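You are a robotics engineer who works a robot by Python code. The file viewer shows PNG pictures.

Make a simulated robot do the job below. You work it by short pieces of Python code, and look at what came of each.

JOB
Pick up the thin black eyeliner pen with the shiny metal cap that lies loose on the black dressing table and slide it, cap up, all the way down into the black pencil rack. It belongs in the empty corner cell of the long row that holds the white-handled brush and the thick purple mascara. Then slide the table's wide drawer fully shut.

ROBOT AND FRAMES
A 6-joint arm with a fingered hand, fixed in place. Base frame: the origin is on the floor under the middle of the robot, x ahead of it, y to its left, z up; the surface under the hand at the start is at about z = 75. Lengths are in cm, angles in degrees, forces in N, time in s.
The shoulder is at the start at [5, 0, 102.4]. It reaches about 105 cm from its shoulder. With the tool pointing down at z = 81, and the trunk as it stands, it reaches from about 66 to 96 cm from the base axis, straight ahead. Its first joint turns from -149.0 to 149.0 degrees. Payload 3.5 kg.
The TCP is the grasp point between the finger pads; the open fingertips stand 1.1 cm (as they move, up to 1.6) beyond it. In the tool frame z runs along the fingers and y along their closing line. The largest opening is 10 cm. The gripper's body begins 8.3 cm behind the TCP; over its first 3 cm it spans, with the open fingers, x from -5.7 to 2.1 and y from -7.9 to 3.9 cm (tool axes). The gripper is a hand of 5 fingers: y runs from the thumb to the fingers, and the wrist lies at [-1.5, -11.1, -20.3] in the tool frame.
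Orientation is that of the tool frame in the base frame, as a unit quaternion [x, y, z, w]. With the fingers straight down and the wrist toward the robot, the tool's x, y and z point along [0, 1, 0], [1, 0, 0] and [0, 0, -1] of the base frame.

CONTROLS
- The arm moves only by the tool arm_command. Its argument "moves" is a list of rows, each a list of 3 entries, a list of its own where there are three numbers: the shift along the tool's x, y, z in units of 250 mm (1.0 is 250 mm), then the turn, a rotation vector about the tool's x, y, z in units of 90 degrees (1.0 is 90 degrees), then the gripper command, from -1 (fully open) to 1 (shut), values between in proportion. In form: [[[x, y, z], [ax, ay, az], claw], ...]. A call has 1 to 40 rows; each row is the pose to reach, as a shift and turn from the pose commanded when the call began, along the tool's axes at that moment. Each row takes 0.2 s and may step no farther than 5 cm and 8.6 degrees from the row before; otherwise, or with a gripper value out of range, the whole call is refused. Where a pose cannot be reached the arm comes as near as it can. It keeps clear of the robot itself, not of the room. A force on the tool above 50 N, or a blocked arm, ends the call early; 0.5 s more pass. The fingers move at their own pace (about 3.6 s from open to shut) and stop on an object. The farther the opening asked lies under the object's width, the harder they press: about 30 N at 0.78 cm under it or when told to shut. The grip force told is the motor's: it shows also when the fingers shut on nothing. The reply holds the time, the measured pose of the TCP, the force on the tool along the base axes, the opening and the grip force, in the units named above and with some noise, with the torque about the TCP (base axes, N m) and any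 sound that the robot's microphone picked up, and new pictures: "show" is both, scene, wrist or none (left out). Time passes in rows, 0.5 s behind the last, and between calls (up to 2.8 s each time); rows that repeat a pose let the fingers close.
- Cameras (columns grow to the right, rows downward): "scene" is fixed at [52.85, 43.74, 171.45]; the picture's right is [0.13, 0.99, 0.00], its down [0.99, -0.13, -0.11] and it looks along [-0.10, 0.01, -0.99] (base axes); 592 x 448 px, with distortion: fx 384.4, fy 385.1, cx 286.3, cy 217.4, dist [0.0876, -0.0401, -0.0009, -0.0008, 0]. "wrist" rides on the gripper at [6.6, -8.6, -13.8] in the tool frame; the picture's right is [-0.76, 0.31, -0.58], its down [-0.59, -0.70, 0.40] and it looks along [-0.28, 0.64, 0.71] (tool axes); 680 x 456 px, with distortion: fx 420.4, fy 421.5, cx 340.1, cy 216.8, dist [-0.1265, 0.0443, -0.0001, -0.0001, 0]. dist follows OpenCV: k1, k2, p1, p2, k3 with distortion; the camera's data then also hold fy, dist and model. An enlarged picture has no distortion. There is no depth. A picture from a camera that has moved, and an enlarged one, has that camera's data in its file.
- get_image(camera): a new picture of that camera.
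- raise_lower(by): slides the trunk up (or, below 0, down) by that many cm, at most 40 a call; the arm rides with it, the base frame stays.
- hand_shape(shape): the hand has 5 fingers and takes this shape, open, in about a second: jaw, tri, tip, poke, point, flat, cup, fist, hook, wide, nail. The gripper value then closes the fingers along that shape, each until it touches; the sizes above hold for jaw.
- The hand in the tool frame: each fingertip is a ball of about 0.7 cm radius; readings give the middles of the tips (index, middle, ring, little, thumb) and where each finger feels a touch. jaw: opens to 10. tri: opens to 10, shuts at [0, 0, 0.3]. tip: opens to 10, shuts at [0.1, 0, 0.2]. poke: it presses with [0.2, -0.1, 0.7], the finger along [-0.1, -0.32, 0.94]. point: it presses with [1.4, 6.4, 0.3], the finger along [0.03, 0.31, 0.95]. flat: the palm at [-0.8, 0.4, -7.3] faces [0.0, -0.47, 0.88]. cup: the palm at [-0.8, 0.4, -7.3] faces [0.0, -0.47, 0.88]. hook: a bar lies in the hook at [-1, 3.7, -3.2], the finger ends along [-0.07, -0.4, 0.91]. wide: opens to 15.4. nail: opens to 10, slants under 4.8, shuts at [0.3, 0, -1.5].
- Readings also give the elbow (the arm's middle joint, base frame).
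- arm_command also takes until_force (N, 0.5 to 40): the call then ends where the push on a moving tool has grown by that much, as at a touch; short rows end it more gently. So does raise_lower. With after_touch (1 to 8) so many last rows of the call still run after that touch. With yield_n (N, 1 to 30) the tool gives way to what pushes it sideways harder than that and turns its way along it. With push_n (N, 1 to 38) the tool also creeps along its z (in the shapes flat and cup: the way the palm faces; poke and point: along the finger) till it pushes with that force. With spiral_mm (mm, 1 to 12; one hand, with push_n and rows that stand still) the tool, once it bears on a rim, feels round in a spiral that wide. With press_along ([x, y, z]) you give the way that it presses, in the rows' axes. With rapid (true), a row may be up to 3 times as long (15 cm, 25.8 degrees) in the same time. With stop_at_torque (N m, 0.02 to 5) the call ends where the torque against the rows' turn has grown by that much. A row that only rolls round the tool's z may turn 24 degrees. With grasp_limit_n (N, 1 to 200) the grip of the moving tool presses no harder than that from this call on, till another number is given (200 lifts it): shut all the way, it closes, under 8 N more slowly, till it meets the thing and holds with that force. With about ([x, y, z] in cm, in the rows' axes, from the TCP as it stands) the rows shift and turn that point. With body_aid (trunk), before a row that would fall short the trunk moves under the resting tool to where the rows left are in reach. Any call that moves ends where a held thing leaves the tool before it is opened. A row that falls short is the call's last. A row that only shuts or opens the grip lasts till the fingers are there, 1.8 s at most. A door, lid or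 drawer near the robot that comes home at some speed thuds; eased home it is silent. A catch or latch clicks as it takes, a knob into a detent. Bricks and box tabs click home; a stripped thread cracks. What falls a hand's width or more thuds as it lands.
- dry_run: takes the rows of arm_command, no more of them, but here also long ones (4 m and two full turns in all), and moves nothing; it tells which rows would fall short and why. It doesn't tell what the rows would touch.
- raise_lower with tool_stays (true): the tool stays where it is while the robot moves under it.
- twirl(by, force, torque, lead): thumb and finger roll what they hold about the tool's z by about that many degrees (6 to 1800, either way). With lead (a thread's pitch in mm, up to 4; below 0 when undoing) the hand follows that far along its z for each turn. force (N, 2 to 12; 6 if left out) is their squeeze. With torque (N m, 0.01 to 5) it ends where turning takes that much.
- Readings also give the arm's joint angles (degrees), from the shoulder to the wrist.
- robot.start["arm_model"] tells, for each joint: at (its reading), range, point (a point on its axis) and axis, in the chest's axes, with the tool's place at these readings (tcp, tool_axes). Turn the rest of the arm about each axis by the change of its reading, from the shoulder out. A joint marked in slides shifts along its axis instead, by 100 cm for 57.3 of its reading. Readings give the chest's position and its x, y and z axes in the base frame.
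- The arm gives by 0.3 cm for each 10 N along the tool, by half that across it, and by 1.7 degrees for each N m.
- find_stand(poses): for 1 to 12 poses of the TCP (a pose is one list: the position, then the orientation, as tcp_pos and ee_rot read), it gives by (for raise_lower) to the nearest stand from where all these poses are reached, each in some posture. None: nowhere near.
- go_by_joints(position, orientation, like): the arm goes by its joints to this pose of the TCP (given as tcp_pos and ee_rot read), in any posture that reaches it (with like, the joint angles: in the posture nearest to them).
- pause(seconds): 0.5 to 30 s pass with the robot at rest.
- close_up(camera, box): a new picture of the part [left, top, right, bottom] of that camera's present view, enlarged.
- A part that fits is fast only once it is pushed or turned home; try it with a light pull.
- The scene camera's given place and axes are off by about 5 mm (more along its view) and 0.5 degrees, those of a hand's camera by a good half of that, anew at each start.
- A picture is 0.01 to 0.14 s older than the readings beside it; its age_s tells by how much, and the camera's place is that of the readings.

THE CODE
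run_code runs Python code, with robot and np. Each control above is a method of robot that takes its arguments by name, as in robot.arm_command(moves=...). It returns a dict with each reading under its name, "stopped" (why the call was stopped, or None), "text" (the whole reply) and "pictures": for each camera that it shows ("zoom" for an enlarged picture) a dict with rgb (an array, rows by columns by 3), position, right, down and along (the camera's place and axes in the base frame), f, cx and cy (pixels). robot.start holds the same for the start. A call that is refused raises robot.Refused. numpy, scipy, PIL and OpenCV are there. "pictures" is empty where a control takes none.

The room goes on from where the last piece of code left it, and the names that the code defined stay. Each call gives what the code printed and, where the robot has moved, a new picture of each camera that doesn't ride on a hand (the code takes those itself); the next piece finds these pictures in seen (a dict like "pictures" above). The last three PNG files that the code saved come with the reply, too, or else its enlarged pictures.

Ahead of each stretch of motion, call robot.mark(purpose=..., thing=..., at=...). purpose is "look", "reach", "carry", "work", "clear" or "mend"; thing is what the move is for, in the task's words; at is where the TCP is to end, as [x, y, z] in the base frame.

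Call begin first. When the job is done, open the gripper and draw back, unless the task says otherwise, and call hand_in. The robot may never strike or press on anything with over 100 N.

Request:
begin()

```text
The code runs in /workdir/runs/start0.
time_s: 0.0
tcp_pos: [58.38, 46.18, 96.55]
ee_rot: [0.706, 0.708, 0.0, 0.001]
force: [-0.5, 0.4, 0.0]
ft_torque: [0.03, 0.01, 0.01]
width: 9.98
gripper_force: 0.0
shape: jaw
fingertips: [[0.58, 5.46, -0.01], [-1.05, 5.69, 0.33], [-2.8, 5.67, 0.03], [-4.26, 5.22, -2.05], [-0.05, -5.74, 0.35]]
joint angles: [-46.5, 103.4, 0.0, 8.6, -26.5, -77.4, 46.3]
elbow: [40.03, 37.49, 114.64]
trunk travel left (down, up): [-51.9, 19.1]
chest position: [0.06, 0.06, 102.46]
chest axes: [[1.0, 0.0004, -0.0005], [-0.0004, 1.0, -0.0017], [0.0005, 0.0017, 1.0]]
at 0 s; pictures: scene
```

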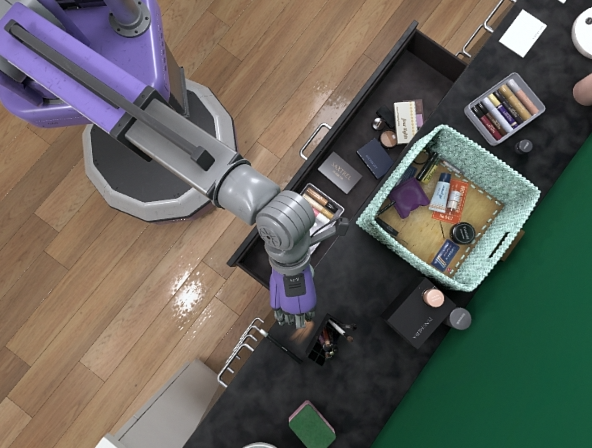

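```python
from PIL import Image
import cv2, json
print({k:(v if k not in('pictures',) else list(v.keys())) for k,v in robot.start.items()})
def save(p,name):
    Image.fromarray(np.asarray(p['rgb']).astype(np.uint8)).save(name)
r=robot.get_image(camera='wrist'); print(r['text']); w0=r['pictures']['wrist']; save(w0,'w0.png')
print({k:v for k,v in w0.items() if k!='rgb'})
r=robot.close_up(camera='scene',box=[240,240,440,390]); z=r['pictures']['zoom']; save(z,'z0.png')
print({k:v for k,v in z.items() if k!='rgb'}, z['rgb'].shape)
r=robot.close_up(camera='scene',box=[220,0,592,280]); z1=r['pictures']['zoom']; save(z1,'z1.png')
```

```text
{'stopped': None, 'text': 'time_s: 0.0\ntcp_pos: [58.38, 46.18, 96.55]\nee_rot: [0.706, 0.708, 0.0, 0.001]\nforce: [-0.5, 0.4, 0.0]\nft_torque: [0.03, 0.01, 0.01]\nwidth: 9.98\ngripper_force: 0.0\nshape: jaw\nfingertips: [[0.58, 5.46, -0.01], [-1.05, 5.69, 0.33], [-2.8, 5.67, 0.03], [-4.26, 5.22, -2.05], [-0.05, -5.74, 0.35]]\njoint angles: [-46.5, 103.4, 0.0, 8.6, -26.5, -77.4, 46.3]\nelbow: [40.03, 37.49, 114.64]\ntrunk travel left (down, up): [-51.9, 19.1]\nchest position: [0.06, 0.06, 102.46]\nchest axes: [[1.0, 0.0004, -0.0005], [-0.0004, 1.0, -0.0017], [0.0005, 0.0017, 1.0]]', 'time_s': 0.0, 'tcp_pos': [58.38, 46.18, 96.55], 'ee_rot': [0.706, 0.708, 0.0, 0.001], 'force': [-0.5, 0.4, 0.0], 'ft_torque': [0.03, 0.01, 0.01], 'width': 9.98, 'gripper_force': 0.0, 'shape': 'jaw', 'fingertips': [[0.58, 5.46, -0.01], [-1.05, 5.69, 0.33], [-2.8, 5.67, 0.03], [-4.26, 5.22, -2.05], [-0.05, -5.74, 0.35]], 'joint angles': [-46.5, 103.4, 0.0, 8.6, -26.5, -77.4, 46.3], 'elbow': [40.03, 37.49, 114.64], 'trunk travel left (down, up)': [-51.9, 19.1], 'chest position': [0.06, 0.06, 102.46], 'chest axes': [[1.0, 0.0004, -0.0005], [-0.0004, 1.0, -0.0017],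 [0.0005, 0.0017, 1.0]], 'pictures': ['scene', 'wrist'], 'arm_model': {'at': [-46.49, 103.42, 0.0, 8.59, -26.52, -77.4, 46.27], 'range': [[-147.0, 147.0], [38.0, 138.0], [0.0, 0.0], [0.0, 19.0], [-164.0, 164.0], [-115.0, 115.0], [-172.0, 172.0]], 'point': [[4.96, -0.16, -12.97], [4.95, -0.18, 0.03], [29.06, 25.2, 8.45], [40.44, 37.18, 12.42], [40.44, 37.18, 12.42], [47.13, 44.23, 14.75], [51.04, 44.24, 9.56]], 'axis': [[0.0005, 0.0017, -1.0], [0.7252, -0.6885, -0.0009], [0.0, 0.0, 0.0], [0.6696, 0.705, 0.2337], [0.6696, 0.705, 0.2337], [0.5774, -0.692, 0.4334], [0.6021, 0.0023, -0.7984]], 'slides': [False, False, False, True, False, False, False], 'tcp': [58.26, 45.78, -5.54], 'tool_axes': [[-0.0005, 1.0, 0.0025], [1.0, 0.0005, 0.0003], [0.0003, 0.0025, -1.0]]}}
taken
{'position': array([ 49.58,  52.83, 110.35]), 'right': array([ 0.3081, -0.7561,  0.5774]), 'down': array([-0.7019, -0.5904, -0.3985]), 'along': array([ 0.6422, -0.2824, -0.7127]), 'f': 420.4, 'cx': 340.1, 'cy': 216.8, 'fy': 421.5, 'dist': array([-1.265e-01,  4.430e-02, -1.000e-04, -1.000e-04,  0.000e+00]), 'model': 'radial', 'age_s': 0.023}
{'position': array([ 52.85,  43.74, 171.45]), 'right': array([0.1261, 0.992 , 0.    ]), 'down': array([ 0.9865, -0.1254, -0.1052]), 'along': array([-0.1043,  0.0133, -0.9945]), 'f': 1148.3, 'cx': 138.0, 'cy': -61.6, 'age_s': 0.111} (450, 592, 3)
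at 0 s; pictures: w0.png, z0.png, z1.png
```

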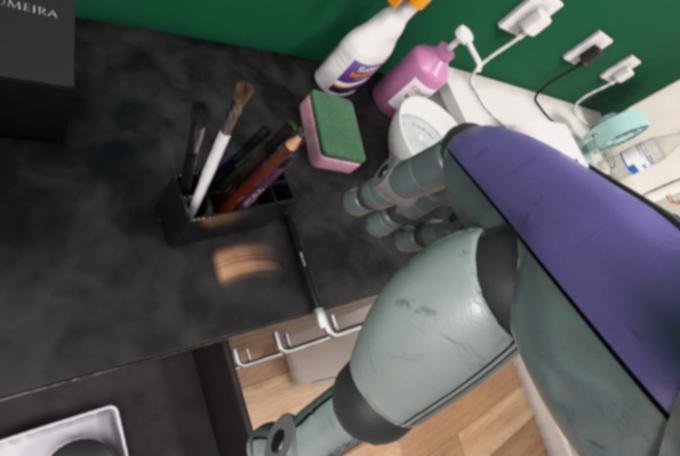

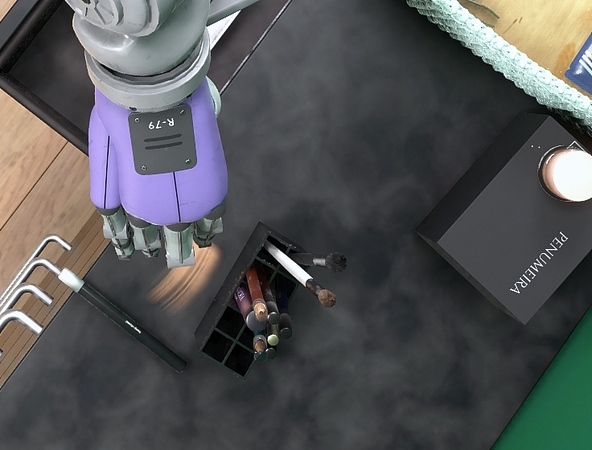

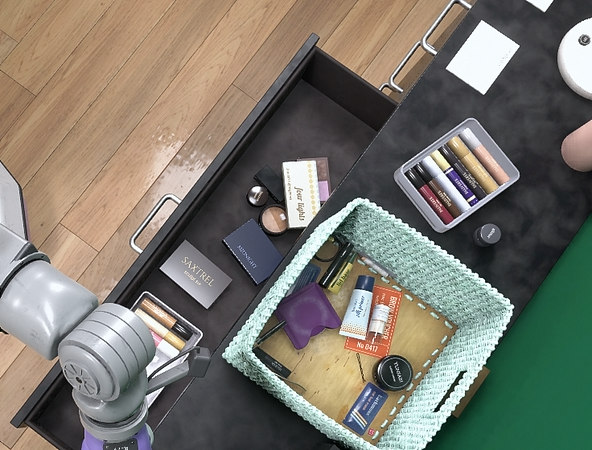

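```python
def gam(p,name,g=0.55,s=2):
    a=(255*(np.asarray(p['rgb'])/255.)**g).astype(np.uint8)
    a=cv2.resize(a,None,fx=s,fy=s,interpolation=cv2.INTER_CUBIC)
    Image.fromarray(a).save(name)
def zoom(cam,box,n=1):
    ps=[robot.close_up(camera=cam,box=box)['pictures']['zoom'] for _ in range(n)]
    p=dict(ps[0]); p['rgb']=np.mean([q['rgb'].astype(float) for q in ps],0)
    return p
zs=zoom('scene',[255,305,355,380],4); gam(zs,'a.png')
zw=zoom('wrist',[140,110,330,255],4); gam(zw,'b.png')
zw2=zoom('wrist',[210,200,420,345],4); gam(zw2,'c.png')
for p in(zs,zw,zw2): print({k:v for k,v in p.items() if k!='rgb'}, p['rgb'].shape)
```

```text
{'position': array([ 52.85,  43.74, 171.45]), 'right': array([0.1261, 0.992 , 0.    ]), 'down': array([ 0.9865, -0.1254, -0.1052]), 'along': array([-0.1043,  0.0133, -0.9945]), 'f': 2287.3, 'cx': 185.4, 'cy': -510.2, 'age_s': 0.111} (450, 592, 3)
{'position': array([ 49.58,  52.83, 110.35]), 'right': array([ 0.3081, -0.7561,  0.5774]), 'down': array([-0.7019, -0.5904, -0.3985]), 'along': array([ 0.6422, -0.2824, -0.7127]), 'f': 1279.5, 'cx': 670.8, 'cy': 335.9, 'age_s': 0.023} (455, 680, 3)
{'position': array([ 49.58,  52.83, 110.35]), 'right': array([ 0.3081, -0.7561,  0.5774]), 'down': array([-0.7019, -0.5904, -0.3985]), 'along': array([ 0.6422, -0.2824, -0.7127]), 'f': 1294.8, 'cx': 419.8, 'cy': 52.2, 'age_s': 0.023} (455, 680, 3)
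at 0 s; pictures: a.png, b.png, c.png
```

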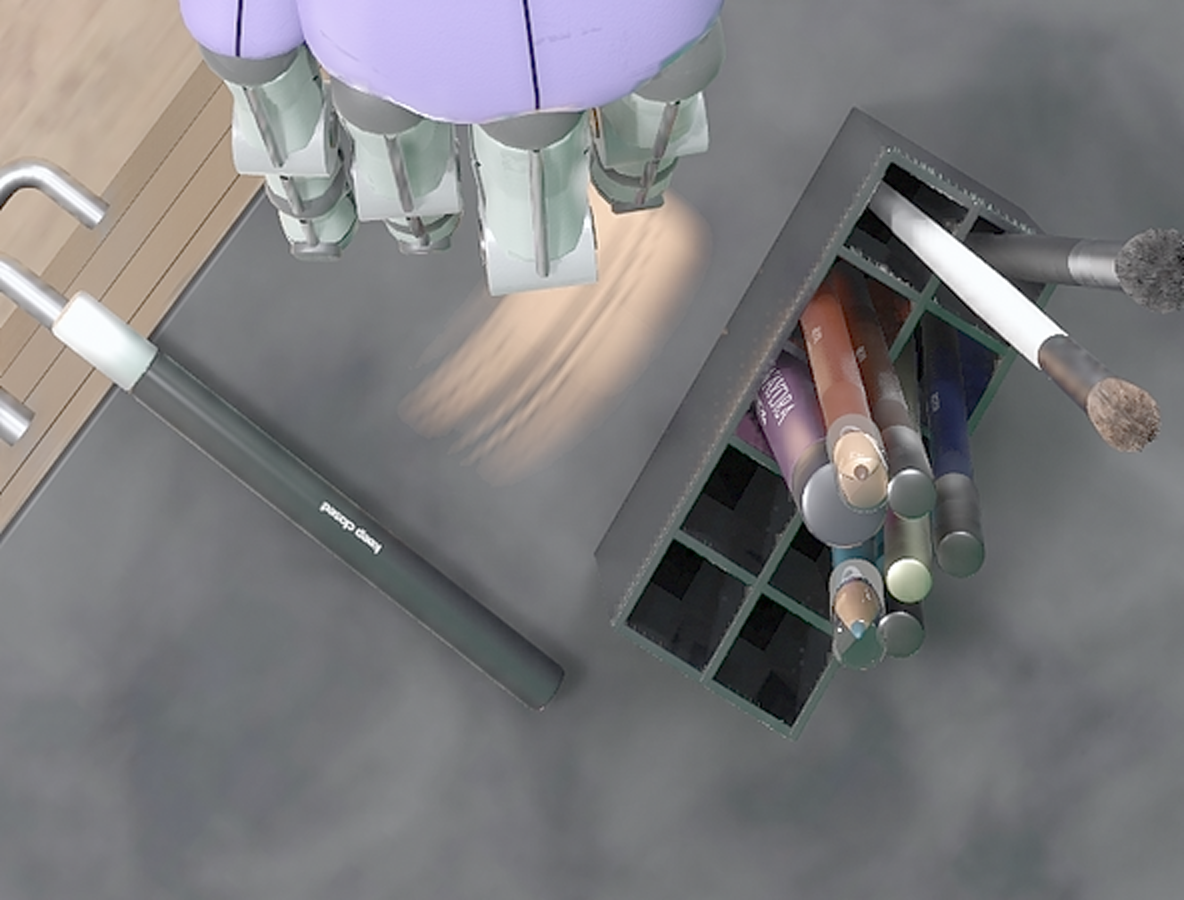

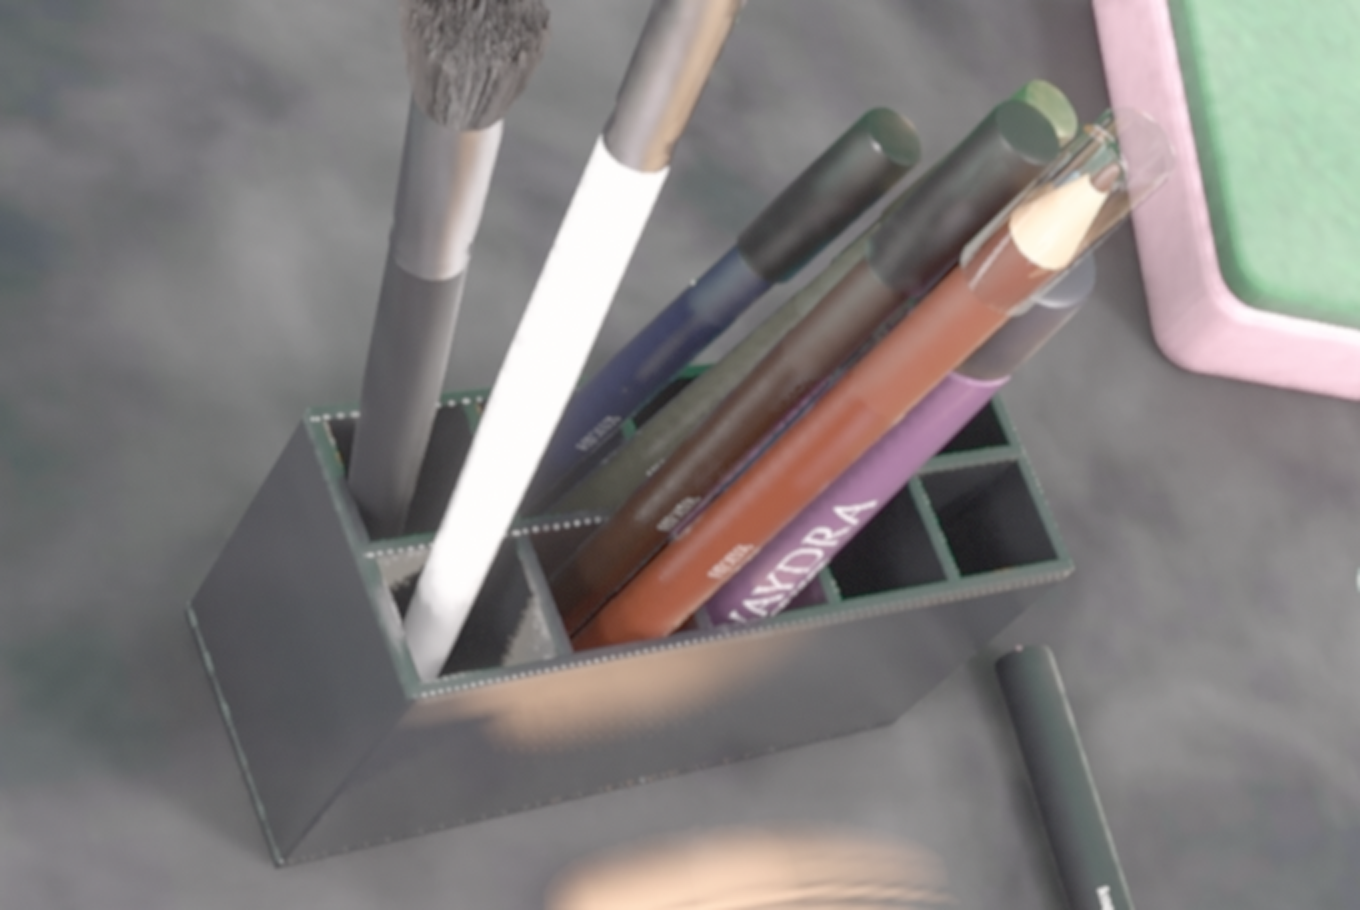

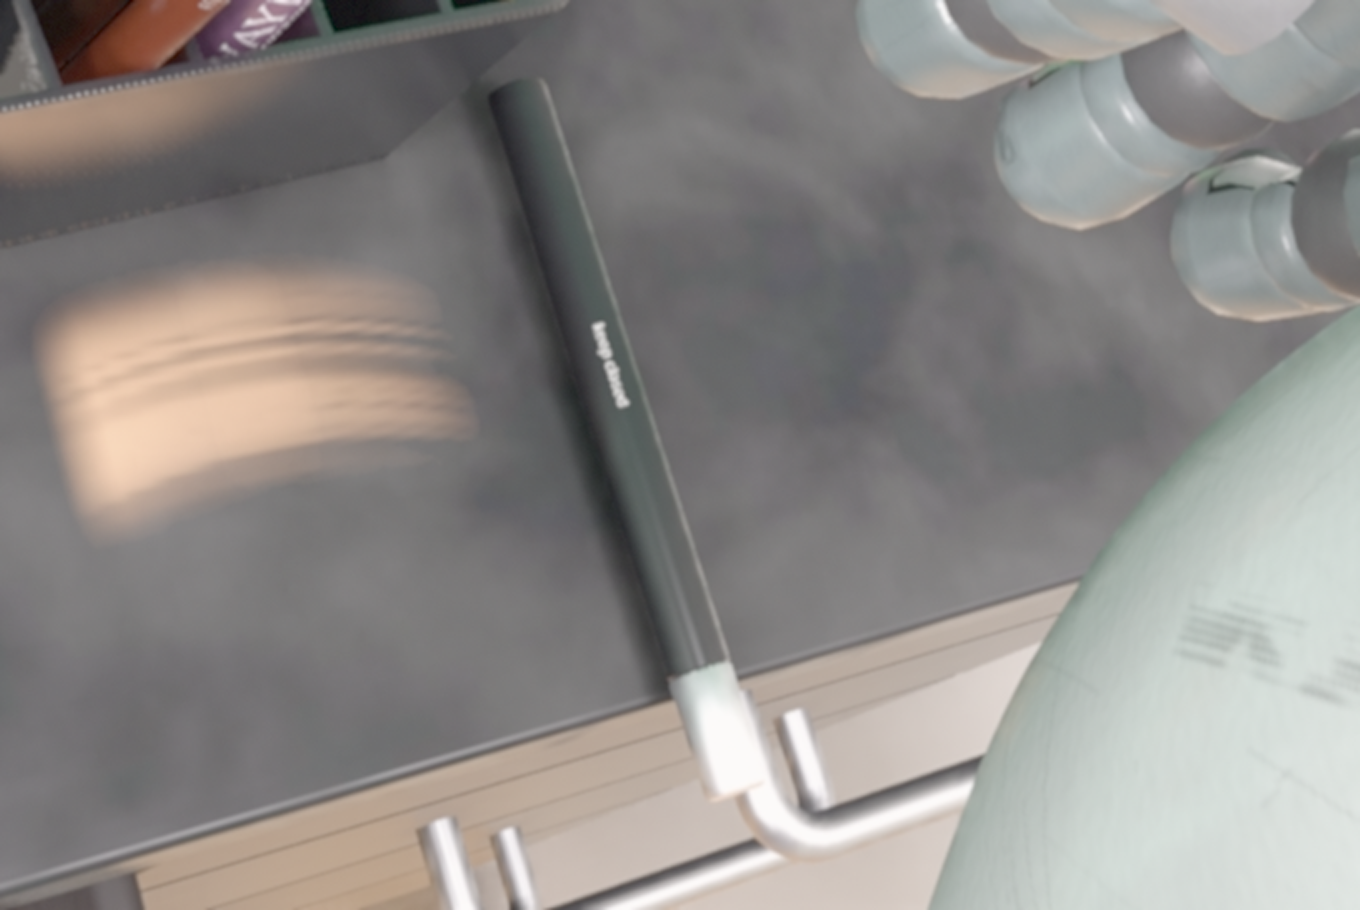

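```python
from scipy.spatial.transform import Rotation as Rot, Slerp
np.set_printoptions(precision=2,suppress=True)
def ray(p,u,v,s=2):
    u=(u+0.5)/s-0.5; v=(v+0.5)/s-0.5
    if 'dist' in p:
        K=np.array([[p['f'],0,p['cx']],[0,p.get('fy',p['f']),p['cy']],[0,0,1]])
        x,y=cv2.undistortPoints(np.array([[[u,v]]],float),K,np.array(p['dist']))[0,0]
    else:
        x=(u-p['cx'])/p['f']; y=(v-p['cy'])/p['f']
    d=np.array(p['along'])+x*np.array(p['right'])+y*np.array(p['down'])
    return np.array(p['position'],float), d/np.linalg.norm(d)
def onz(p,u,v,z,s=2):
    o,d=ray(p,u,v,s); return o+d*(z-o[2])/d[2]
def tri(*rs):
    A=sum(np.eye(3)-np.outer(d,d) for o,d in rs); b=sum((np.eye(3)-np.outer(d,d))@o for o,d in rs)
    x=np.linalg.solve(A,b); return x,[round(float(np.linalg.norm(np.cross(x-o,d))),2) for o,d in rs]
def proj(p,X,s=2):
    d=np.array(X)-p['position']; zc=d@p['along']; x=d@p['right']/zc; y=d@p['down']/zc
    if 'dist' in p:
        k=p['dist']; r2=x*x+y*y; g=1+k[0]*r2+k[1]*r2*r2
        x,y=x*g+2*k[2]*x*y+k[3]*(r2+2*x*x), y*g+k[2]*(r2+2*y*y)+2*k[3]*x*y
    return (np.array([p['cx']+p['f']*x,p['cy']+p.get('fy',p['f'])*y])+.5)*s-.5
P={'At':((889,146),zw,(413,697)),'Bt':((612,627),zw,(1072,569)),'Ab':((855,108),zw,(281,865)),'Bb':((594,555),zw,(893,720)),
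 'midEnd':((705,681),zw,(1020,453)),'x45':((758,584),zw,(912,470)),'x12':((922,300),zw,(517,530)),
 'tail':((552,690),zw2,(517,88)),'cap':((67,312),zw2,(738,793)),'junc':((145,370),zw2,(702,675)),'k':((381,550),zw2,(597,325)),'d':((322,505),zw2,(624,405)),
 'browncap':((910,492),zw,(1028,130)),'bluecap':((960,553),zw,(892,137)),'greencap':((909,579),zw,(1046,110)),'orangetip':((862,472),zw,(1108,172)),'masc':((843,505),zw,(1052,265)),
 'whitej':((1050,350),zw,(636,155))}
for k,(a,p,b) in P.items():
    print(k,*tri(ray(zs,*a),ray(p,*b)))
zd=zoom('scene',[215,90,395,290],2); gam(zd,'a.png',0.7)
zd2=zoom('scene',[330,0,510,135],2); gam(zd2,'b.png',0.7)
zd3=zoom('wrist',[0,280,270,456],2); gam(zd3,'c.png',0.6)
```

```text
At [67.55 52.31 78.53] [0.06, 0.06]
Bt [75.84 45.52 79.2 ] [0.04, 0.04]
Ab [67.74 52.29 71.7 ] [0.02, 0.02]
Bb [75.98 45.48 72.65] [0.03, 0.03]
midEnd [77.08 47.2  79.23] [0.03, 0.03]
x45 [75.4  48.49 79.24] [0.0, 0.0]
x12 [70.56 52.55 78.71] [0.07, 0.07]
tail [78.37 44.2  73.39] [0.08, 0.08]
cap [69.33 35.01 73.34] [0.3, 0.3]
junc [70.72 36.49 73.42] [0.28, 0.28]
k [75.   40.99 73.72] [0.16, 0.16]
d [73.94 39.9  73.76] [0.15, 0.15]
browncap [71.63 50.86 89.86] [0.09, 0.09]
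bluecap [73.58 51.9  86.46] [0.09, 0.09]
greencap [73.35 50.72 88.7 ] [0.07, 0.07]
orangetip [70.99 49.98 90.74] [0.06, 0.06]
masc [72.09 49.67 88.  ] [0.05, 0.05]
whitej [70.13 54.01 87.05] [0.16, 0.16]
at 0 s; pictures: a.png, b.png, c.png
```

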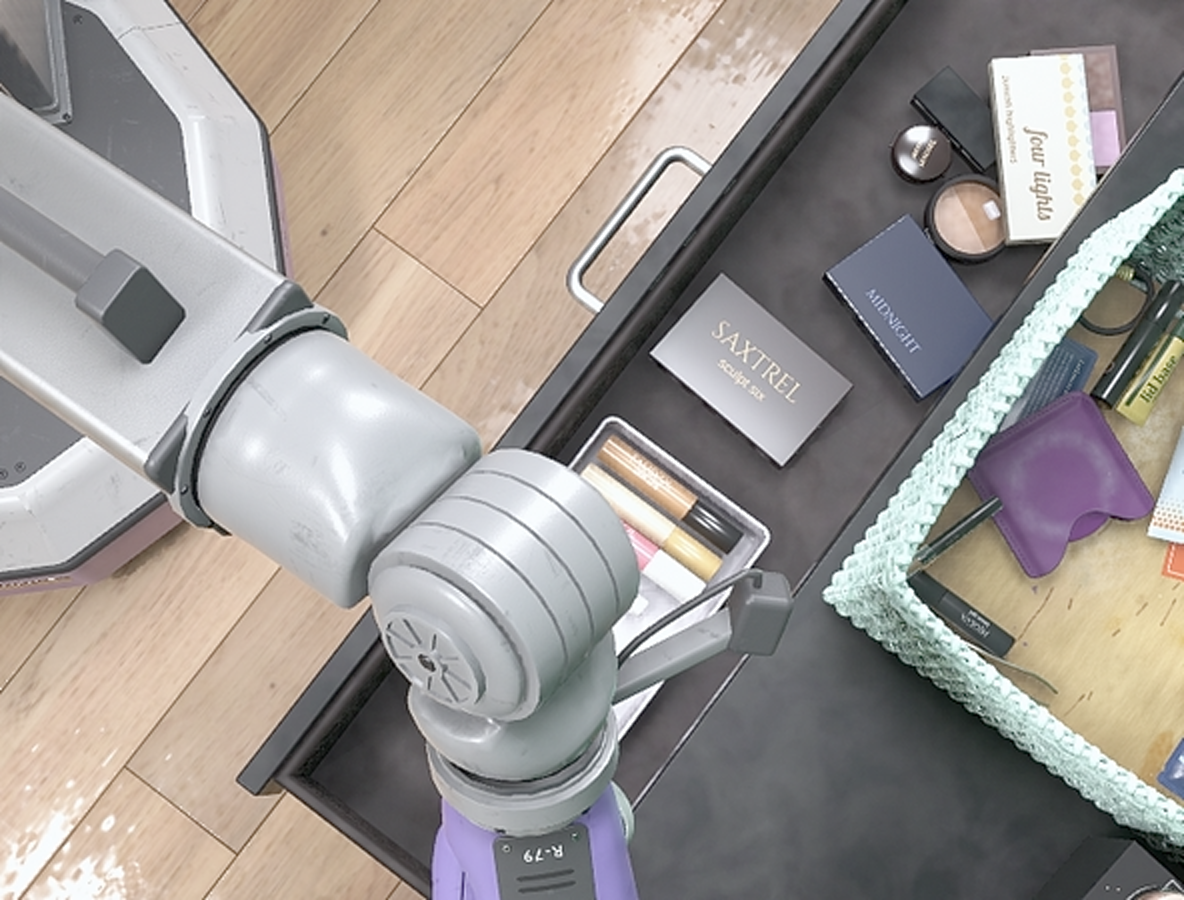

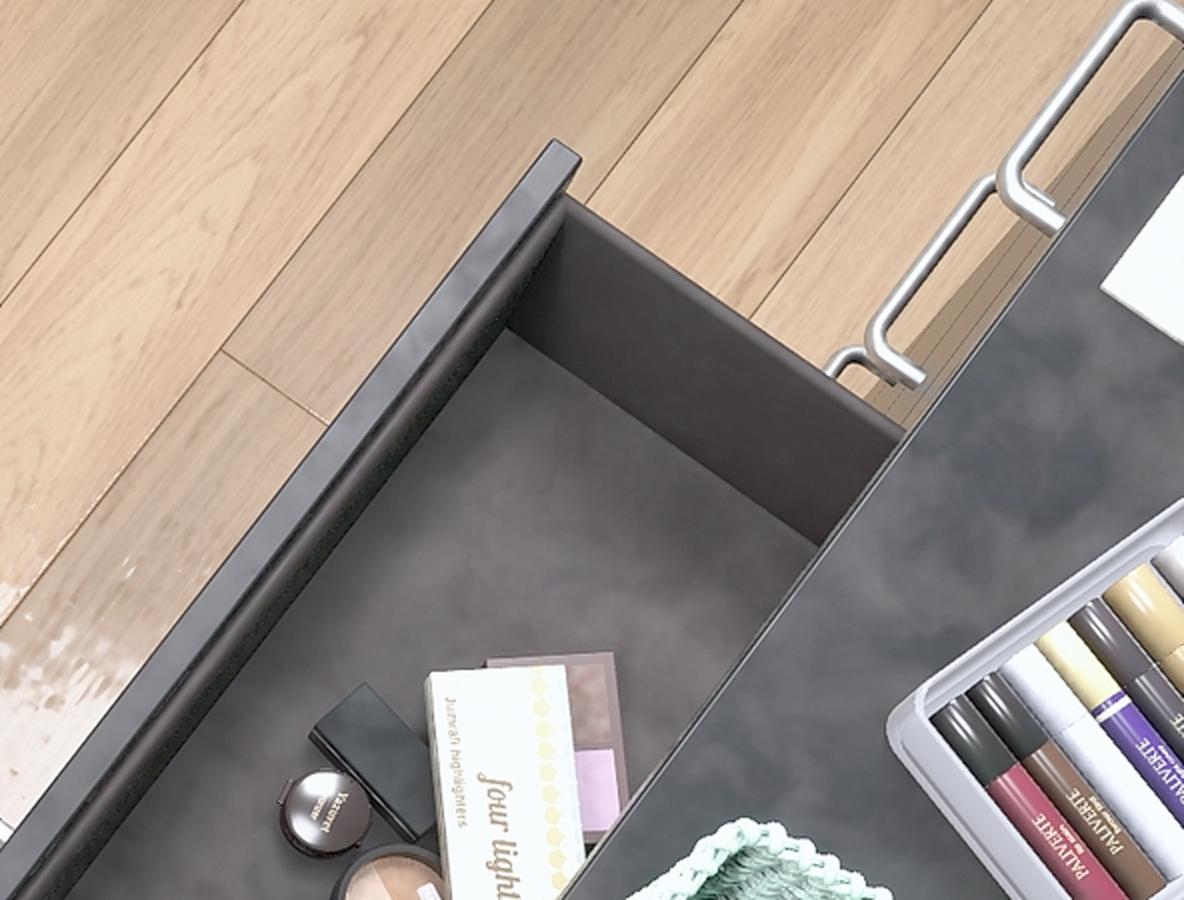

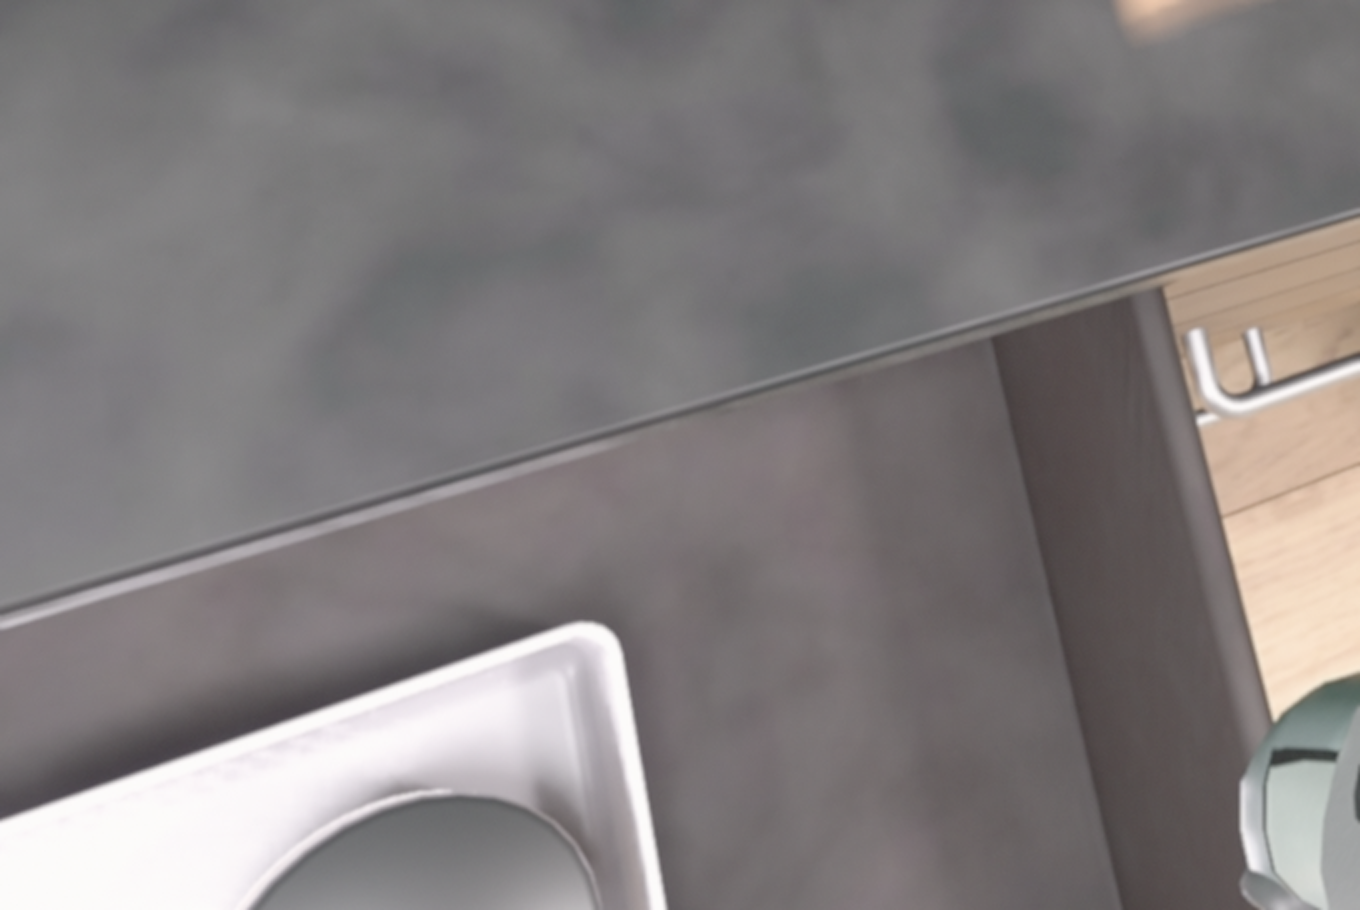

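```python
from scipy.optimize import least_squares
def corr(p,c):
    # c: shift (cam axes, cm) and rotation (cam axes, deg)
    M=np.array([p['right'],p['down'],p['along']]).T
    M2=M@Rot.from_rotvec(np.radians(c[3:6])).as_matrix()
    q=dict(p); q['position']=np.array(p['position'])+M@c[:3]; q['right'],q['down'],q['along']=M2.T
    return q
# geometry params
names=['zt','bx','by','ra','L','W','H','px','py','pa','PL','CL','k1','k2','ea','ed']
g0=dict(zt=75,bx=75,by=45.5,ra=140,L=10.5,W=4.3,H=6.5,px=69,py=35.3,pa=45,PL=12.6,CL=2,k1=8,k2=6.5,ea=45,ed=75)
def geo(g):
    a=np.radians(g['ra']); e=np.array([np.cos(a),np.sin(a),0]); f=np.array([np.sin(a),-np.cos(a),0]); U=np.array([0,0,1.])
    B=np.array([g['bx'],g['by'],g['zt']]); T=B+U*g['H']; w=0.16; pit=(g['L']-w)/5
    a=np.radians(g['pa']); d=np.array([np.cos(a),np.sin(a),0]); C=np.array([g['px'],g['py'],g['zt']+0.52])
    return dict(Bb=B,Bt=T,Ab=B+e*g['L'],At=T+e*g['L'],Ct=T+f*g['W'],Cb=B+f*g['W'],Dt=T+e*g['L']+f*g['W'],Db=B+e*g['L']+f*g['W'],
      midEnd=T+f*g['W']/2+e*w/2,x45=T+f*g['W']/2+e*(w/2+pit),x12=T+f*g['W']/2+e*(w/2+4*pit),
      cell=T+e*(w/2+pit/2)+f*(w/2+(g['W']-w)/4),e=e,f=f,dd=d,
      cap=C,junc=C+d*g['CL'],tail=C+d*g['PL'])
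obs=[]
for k,(a,p,b) in P.items():
    obs+= [(k,'s',zs,a),(k,'w',p,b)]
obs+=[('Ct','s',zs,(793,740)),('Dt','w',zw,(308,410)),('Db','w',zw,(188,607))]
edge=[('s',zs,(262,188)),('s',zs,(2,538)),('s',zd,(1182,76)),('s',zd,(640,803)),('s',zd2,(1182,72)),('s',zd2,(570,890)),
      ('w',zw2,(1080,577)),('w',zw2,(140,862)),('w',zd3,(1358,214)),('w',zd3,(2,612))]
def BA(obs,edge,zprior=(75,1.5),extra=None):
    free=sorted({k for k,*_ in obs if k not in geo(g0)})
    x0=np.r_[np.zeros(12),[g0[n] for n in names],np.concatenate([tri(*[ray(p,*uv) for kk,c,p,uv in obs if kk==k])[0] for k in free])]
    def unpack(x):
        g=dict(zip(names,x[12:12+len(names)])); G=geo(g)
        for i,k in enumerate(free): G[k]=x[12+len(names)+3*i:][:3]
        return {'s':x[:6],'w':x[6:12]},g,G
    def res(x):
        c,g,G=unpack(x)
        r=list(c['s']/[.4,.4,.8,.4,.4,.4])+list(c['w']/[.25,.25,.4,.25,.25,.25])+[(g['zt']-zprior[0])/zprior[1]]
        for k,cc,p,uv in obs:
            sg=(2.0 if cc=='s' else 4.0)*(2 if k in('tail','cap','junc','masc','whitej','greencap','orangetip') else 1)
            r+=list((proj(corr(p,c[cc]),G[k])-uv)/sg)
        a=np.radians(g['ea']); n=np.array([np.cos(a),np.sin(a),0])
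        for cc,p,uv in edge:
            r.append((onz(corr(p,c[cc]),*uv,g['zt']-0.1)@n-g['ed'])/0.1)
        if extra: r+=extra(c,g,G)
        return np.array(r)
    s=least_squares(res,x0,loss='soft_l1',f_scale=2)
    sd=np.sqrt(np.diag(np.linalg.pinv(s.jac.T@s.jac)))
    c,g,G=unpack(s.x)
    print('cost',s.cost,len(s.fun)); print(c); print({n:(round(g[n],2),round(sd[12+i],2)) for i,n in enumerate(names)})
    return c,g,G
cc,g,G=BA(obs,edge)
for k in G: print(k,G[k])
S=lambda p:corr(p,cc['s']); W=lambda p:corr(p,cc['w'])
R0=Rot.from_quat(robot.start['ee_rot']); p0=np.array(robot.start['tcp_pos'])
im=np.array(Image.open('w0.png').resize((1360,912)))
for t in robot.start['fingertips']:
    X=p0+R0.apply(t)
    for q,col in((w0,(255,0,0)),(W(w0),(0,255,0))):
        cv2.circle(im,tuple(proj(q,X).astype(int).tolist()),int(2*420*0.7/((X-q['position'])@q['along'])),col,1)
    print(proj(zs,X),proj(S(zs),X),proj(zw2,X),proj(W(zw2),X))
print(proj(zd,w0['position']),proj(S(zd),w0['position']))
Image.fromarray(im).save('a.png')
```

```text
code4:45: RuntimeWarning: invalid value encountered in sqrt
  sd=np.sqrt(np.diag(np.linalg.pinv(s.jac.T@s.jac)))
cost 6.854363430746811 101
{'s': array([ 0.11, -0.11, -0.03,  0.51,  0.12,  0.16]), 'w': array([ 0.05,  0.  ,  0.1 ,  0.09, -0.03, -0.01])}
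{'zt': (np.float64(74.81), np.float64(0.65)), 'bx': (np.float64(74.56), np.float64(0.47)), 'by': (np.float64(45.82), np.float64(0.29)), 'ra': (np.float64(141.44), np.float64(0.27)), 'L': (np.float64(10.49), np.float64(0.14)), 'W': (np.float64(4.05), np.float64(0.06)), 'H': (np.float64(6.01), np.float64(0.11)), 'px': (np.float64(68.22), np.float64(0.42)), 'py': (np.float64(35.75), np.float64(0.35)), 'pa': (np.float64(45.37), np.float64(0.5)), 'PL': (np.float64(12.41), np.float64(0.19)), 'CL': (np.float64(1.97), np.float64(0.1)), 'k1': (np.float64(-31.04), np.float64(nan)), 'k2': (np.float64(19.71), np.float64(0.0)), 'ea': (np.float64(45.27), np.float64(0.25)), 'ed': (np.float64(75.15), np.float64(0.28))}
Bb [74.56 45.82 74.81]
Bt [74.56 45.82 80.81]
Ab [66.35 52.36 74.81]
At [66.35 52.36 80.81]
Ct [77.08 48.99 80.81]
Cb [77.08 48.99 74.81]
Dt [68.88 55.53 80.81]
Db [68.88 55.53 74.81]
midEnd [75.76 47.45 80.81]
x45 [74.14 48.74 80.81]
x12 [69.3  52.61 80.81]
cell [74.35 47.34 80.81]
e [-0.78  0.62  0.  ]
f [0.62 0.78 0.  ]
dd [0.7  0.71 0.  ]
cap [68.22 35.75 75.33]
junc [69.61 37.15 75.33]
tail [76.94 44.58 75.33]
bluecap [72.46 51.99 87.66]
browncap [70.59 50.99 90.9 ]
d [72.67 40.44 75.65]
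greencap [72.28 50.85 89.76]
k [73.7  41.5  75.61]
masc [71.03 49.87 89.15]
orangetip [69.97 50.15 91.74]
whitej [69.06 54.03 88.36]
[645.46 123.48] [632.65 171.82] [966.82 -12.85] [962.94 -10.07]
[545.8  148.29] [532.94 197.03] [1095.24  103.81] [1092.15  107.18]
[438.18 164.18] [425.13 213.36] [1269.34  213.45] [1267.12  217.36]
[343.63 167.37] [330.22 217.06] [1572.19  264.56] [1571.28  268.77]
[ 513.48 -567.13] [ 498.55 -520.34] [ 440.45 1489.32] [ 429.8  1503.03]
[753.89 631.55] [747.16 649.35]
at 0 s; pictures: a.png
```

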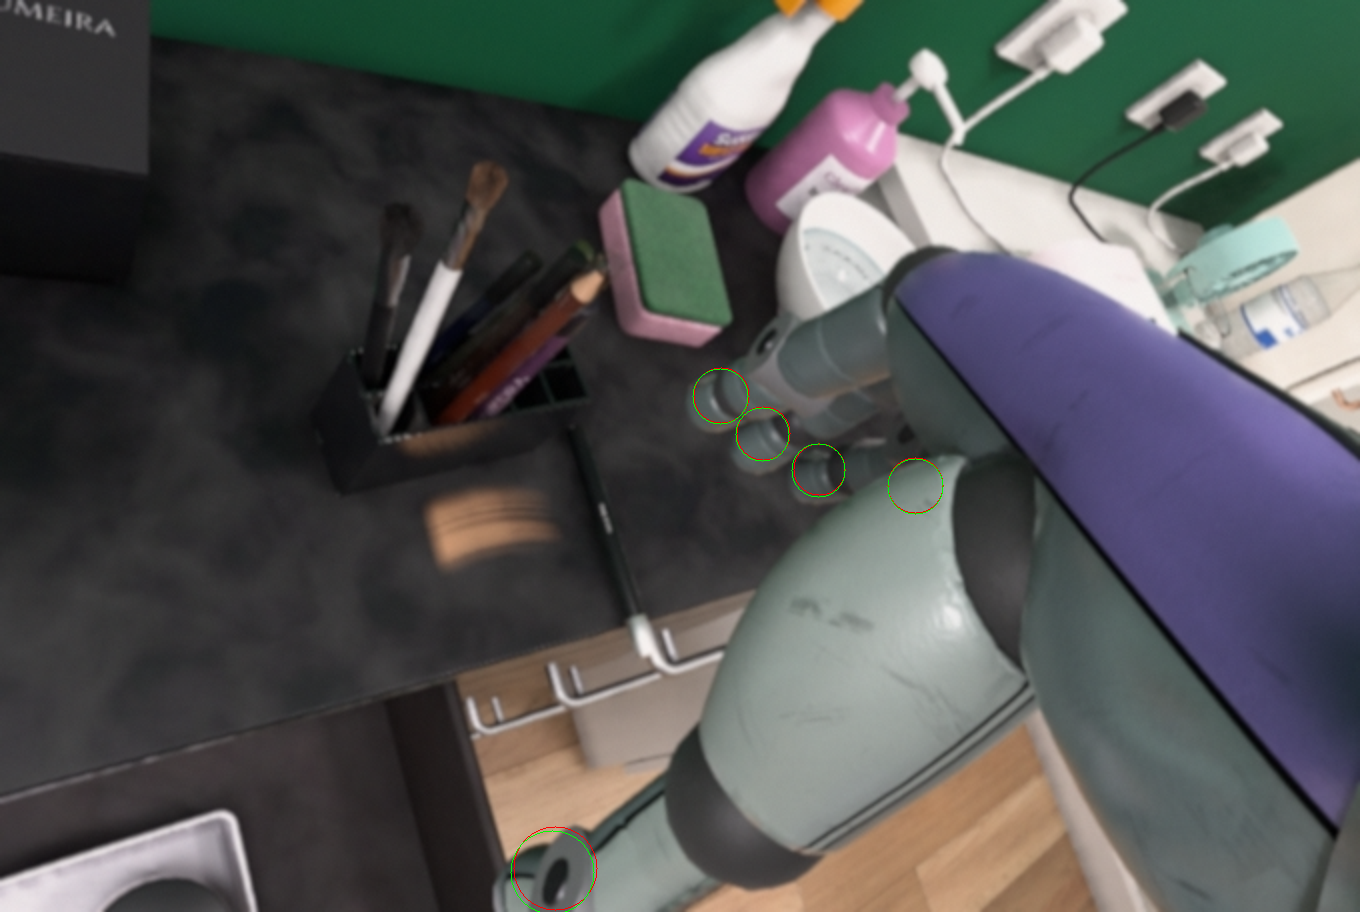

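```python
AM=robot.start['arm_model']
def fk(q,chest=np.array(robot.start['chest position']),full=False):
    R=Rot.identity(); t=np.zeros(3); pts=[]
    for i in range(7):
        ax=np.array(AM['axis'][i]); pt=np.array(AM['point'][i]); dq=q[i]-AM['at'][i]
        if AM['slides'][i]: t=t+R.apply(ax*dq*100/57.3)
        elif i!=2:
            Ri=Rot.from_rotvec(ax*np.radians(dq)); t=t+R.apply(pt-Ri.apply(pt)); R=R*Ri
        pts.append(R.apply(pt)+t+chest)
    out=(R.apply(AM['tcp'])+t+chest, R*Rot.from_matrix(np.array(AM['tool_axes']).T))
    return out+(np.array(pts),) if full else out
def ik(p,R,q0,dz=0):
    idx=[0,1,3,4,5,6]; ch=np.array(robot.start['chest position'])+[0,0,dz]
    def f(x):
        q=np.zeros(7); q[idx]=x; pp,RR=fk(q,ch); return np.r_[pp-p,(RR*R.inv()).as_rotvec()*30]
    s=least_squares(f,np.array(q0,float)[idx]); q=np.zeros(7); q[idx]=s.x; return q
DN=np.array([0,0,-1.]); UP=-DN
def hv(a): return np.array([np.cos(np.radians(a)),np.sin(np.radians(a)),0])
def Rxz(x,z): return Rot.from_matrix(np.array([x,np.cross(z,x),z]).T)
def Rgrasp(d,th):
    c,s=np.cos(np.radians(th)),np.sin(np.radians(th)); return Rxz(-d*s+DN*c,d*c+DN*s)
def Rins(e,th):
    c,s=np.cos(np.radians(th)),np.sin(np.radians(th)); return Rxz(e*c+UP*s,DN*c+e*s)
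q0=robot.start['joint angles']
pg=G['cap']+G['dd']*1.2
for th in(30,35,45):
    Rg=Rgrasp(G['dd'],th); q=ik(pg,Rg,q0); print(th,'grasp',q,fk(q,full=True)[2][5], np.degrees((Rg*R0.inv()).magnitude()))
    print('  pre',ik(pg-Rg.apply([0,0,5])+UP*2,Rg,q))
    for a in(110,125,140):
        Ri=Rins(hv(a),th)
        print('  ins',a,ik(G['cell']+UP*13,Ri,q),ik(G['cell']+UP*5.3,Ri,q),np.degrees((Rg*Ri.inv()).magnitude()).round())
for z in (87,89,91): print('teal',onz(S(zs),858,642,z),'blk',onz(S(zs),900,633,z))
for z in (72,): print('drawer',[onz(S(zd),*uv,z) for uv in[(238,782),(835,2),(597,315)]],onz(S(zd2),555,139,z))
for z in (66,68): print('handle',[onz(S(zd),*uv,z) for uv in[(575,275),(670,155)]])
zb=zoom('scene',[90,300,290,448]); gam(zb,'a.png',0.9)
zb2=zoom('wrist',[220,290,400,410]); gam(zb2,'b.png',0.9)
```

```text
30 grasp [ -15.71   75.82    0.      9.41 -109.99   66.93   13.19] [65.16 16.81 86.77] 141.41308878372277
  pre [ -13.63   79.13    0.      6.77 -111.39   70.     15.75]
  ins 110 [ -27.67   96.48    0.     13.38 -157.56   55.48  192.02] [ -27.66   90.28    0.     13.11 -155.68   49.79  188.92] 136.0
  ins 125 [ -25.41   96.21    0.     15.11 -146.53   63.38  174.29] [ -25.4    90.27    0.     14.85 -144.66   58.48  170.44] 126.0
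  ins 140 [ -24.01   95.92    0.     17.23 -139.46   73.02  160.1 ] [ -24.     90.26    0.     16.99 -138.17   68.77  156.15] 117.0
35 grasp [ -16.19   77.23    0.      9.74 -114.64   68.16   19.4 ] [65.9  17.57 88.19] 140.44523442422354
  pre [ -14.28   80.99    0.      7.22 -115.96   71.46   22.16]
  ins 110 [ -26.53   95.64    0.     13.21 -151.69   54.43  190.59] [ -26.52   89.42    0.     13.01 -149.26   49.02  186.68] 136.0
  ins 125 [ -24.33   95.38    0.     15.19 -141.31   63.75  173.81] [ -24.32   89.45    0.     15.   -139.25   59.2   169.49] 126.0
  ins 140 [ -23.07   95.1     0.     17.54 -135.09   74.4   160.72] [ -23.07   89.48    0.     17.36 -133.82   70.46  156.51] 117.0
45 grasp [ -17.25   79.78    0.     10.67 -123.11   71.89   30.96] [67.64 19.33 90.74] 138.7389793305187
  pre [ -15.72   84.26    0.      8.48 -124.17   75.62   33.98]
  ins 110 [ -24.47   93.67    0.     12.96 -139.64   52.71  187.29] [ -24.46   87.42    0.     12.91 -136.16   48.07  181.84] 136.0
  ins 125 [ -22.41   93.46    0.     15.37 -131.04   64.62  172.97] [ -22.4    87.56    0.     15.33 -128.7    60.84  167.87] 126.0
  ins 140 [ -21.44   93.25    0.     18.11 -126.53   76.96  162.27] [ -21.43   87.71    0.     18.07 -125.35   73.71  157.62] 117.0
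teal [73.9  50.03 87.  ] blk [73.85 50.79 87.  ]
teal [73.4  49.88 89.  ] blk [73.35 50.63 89.  ]
teal [72.9  49.74 91.  ] blk [72.85 50.47 91.  ]
drawer [array([51.31, 28.83, 72.  ]), array([10.05, 69.22, 72.  ]), array([27.14, 52.59, 72.  ])] [-7.09 86.67 72.  ]
handle [array([22.91, 52.11, 66.  ]), array([16.04, 59.02, 66.  ])]
handle [array([23.47, 51.95, 68.  ]), array([16.74, 58.73, 68.  ])]
at 0 s; pictures: a.png, b.png
```

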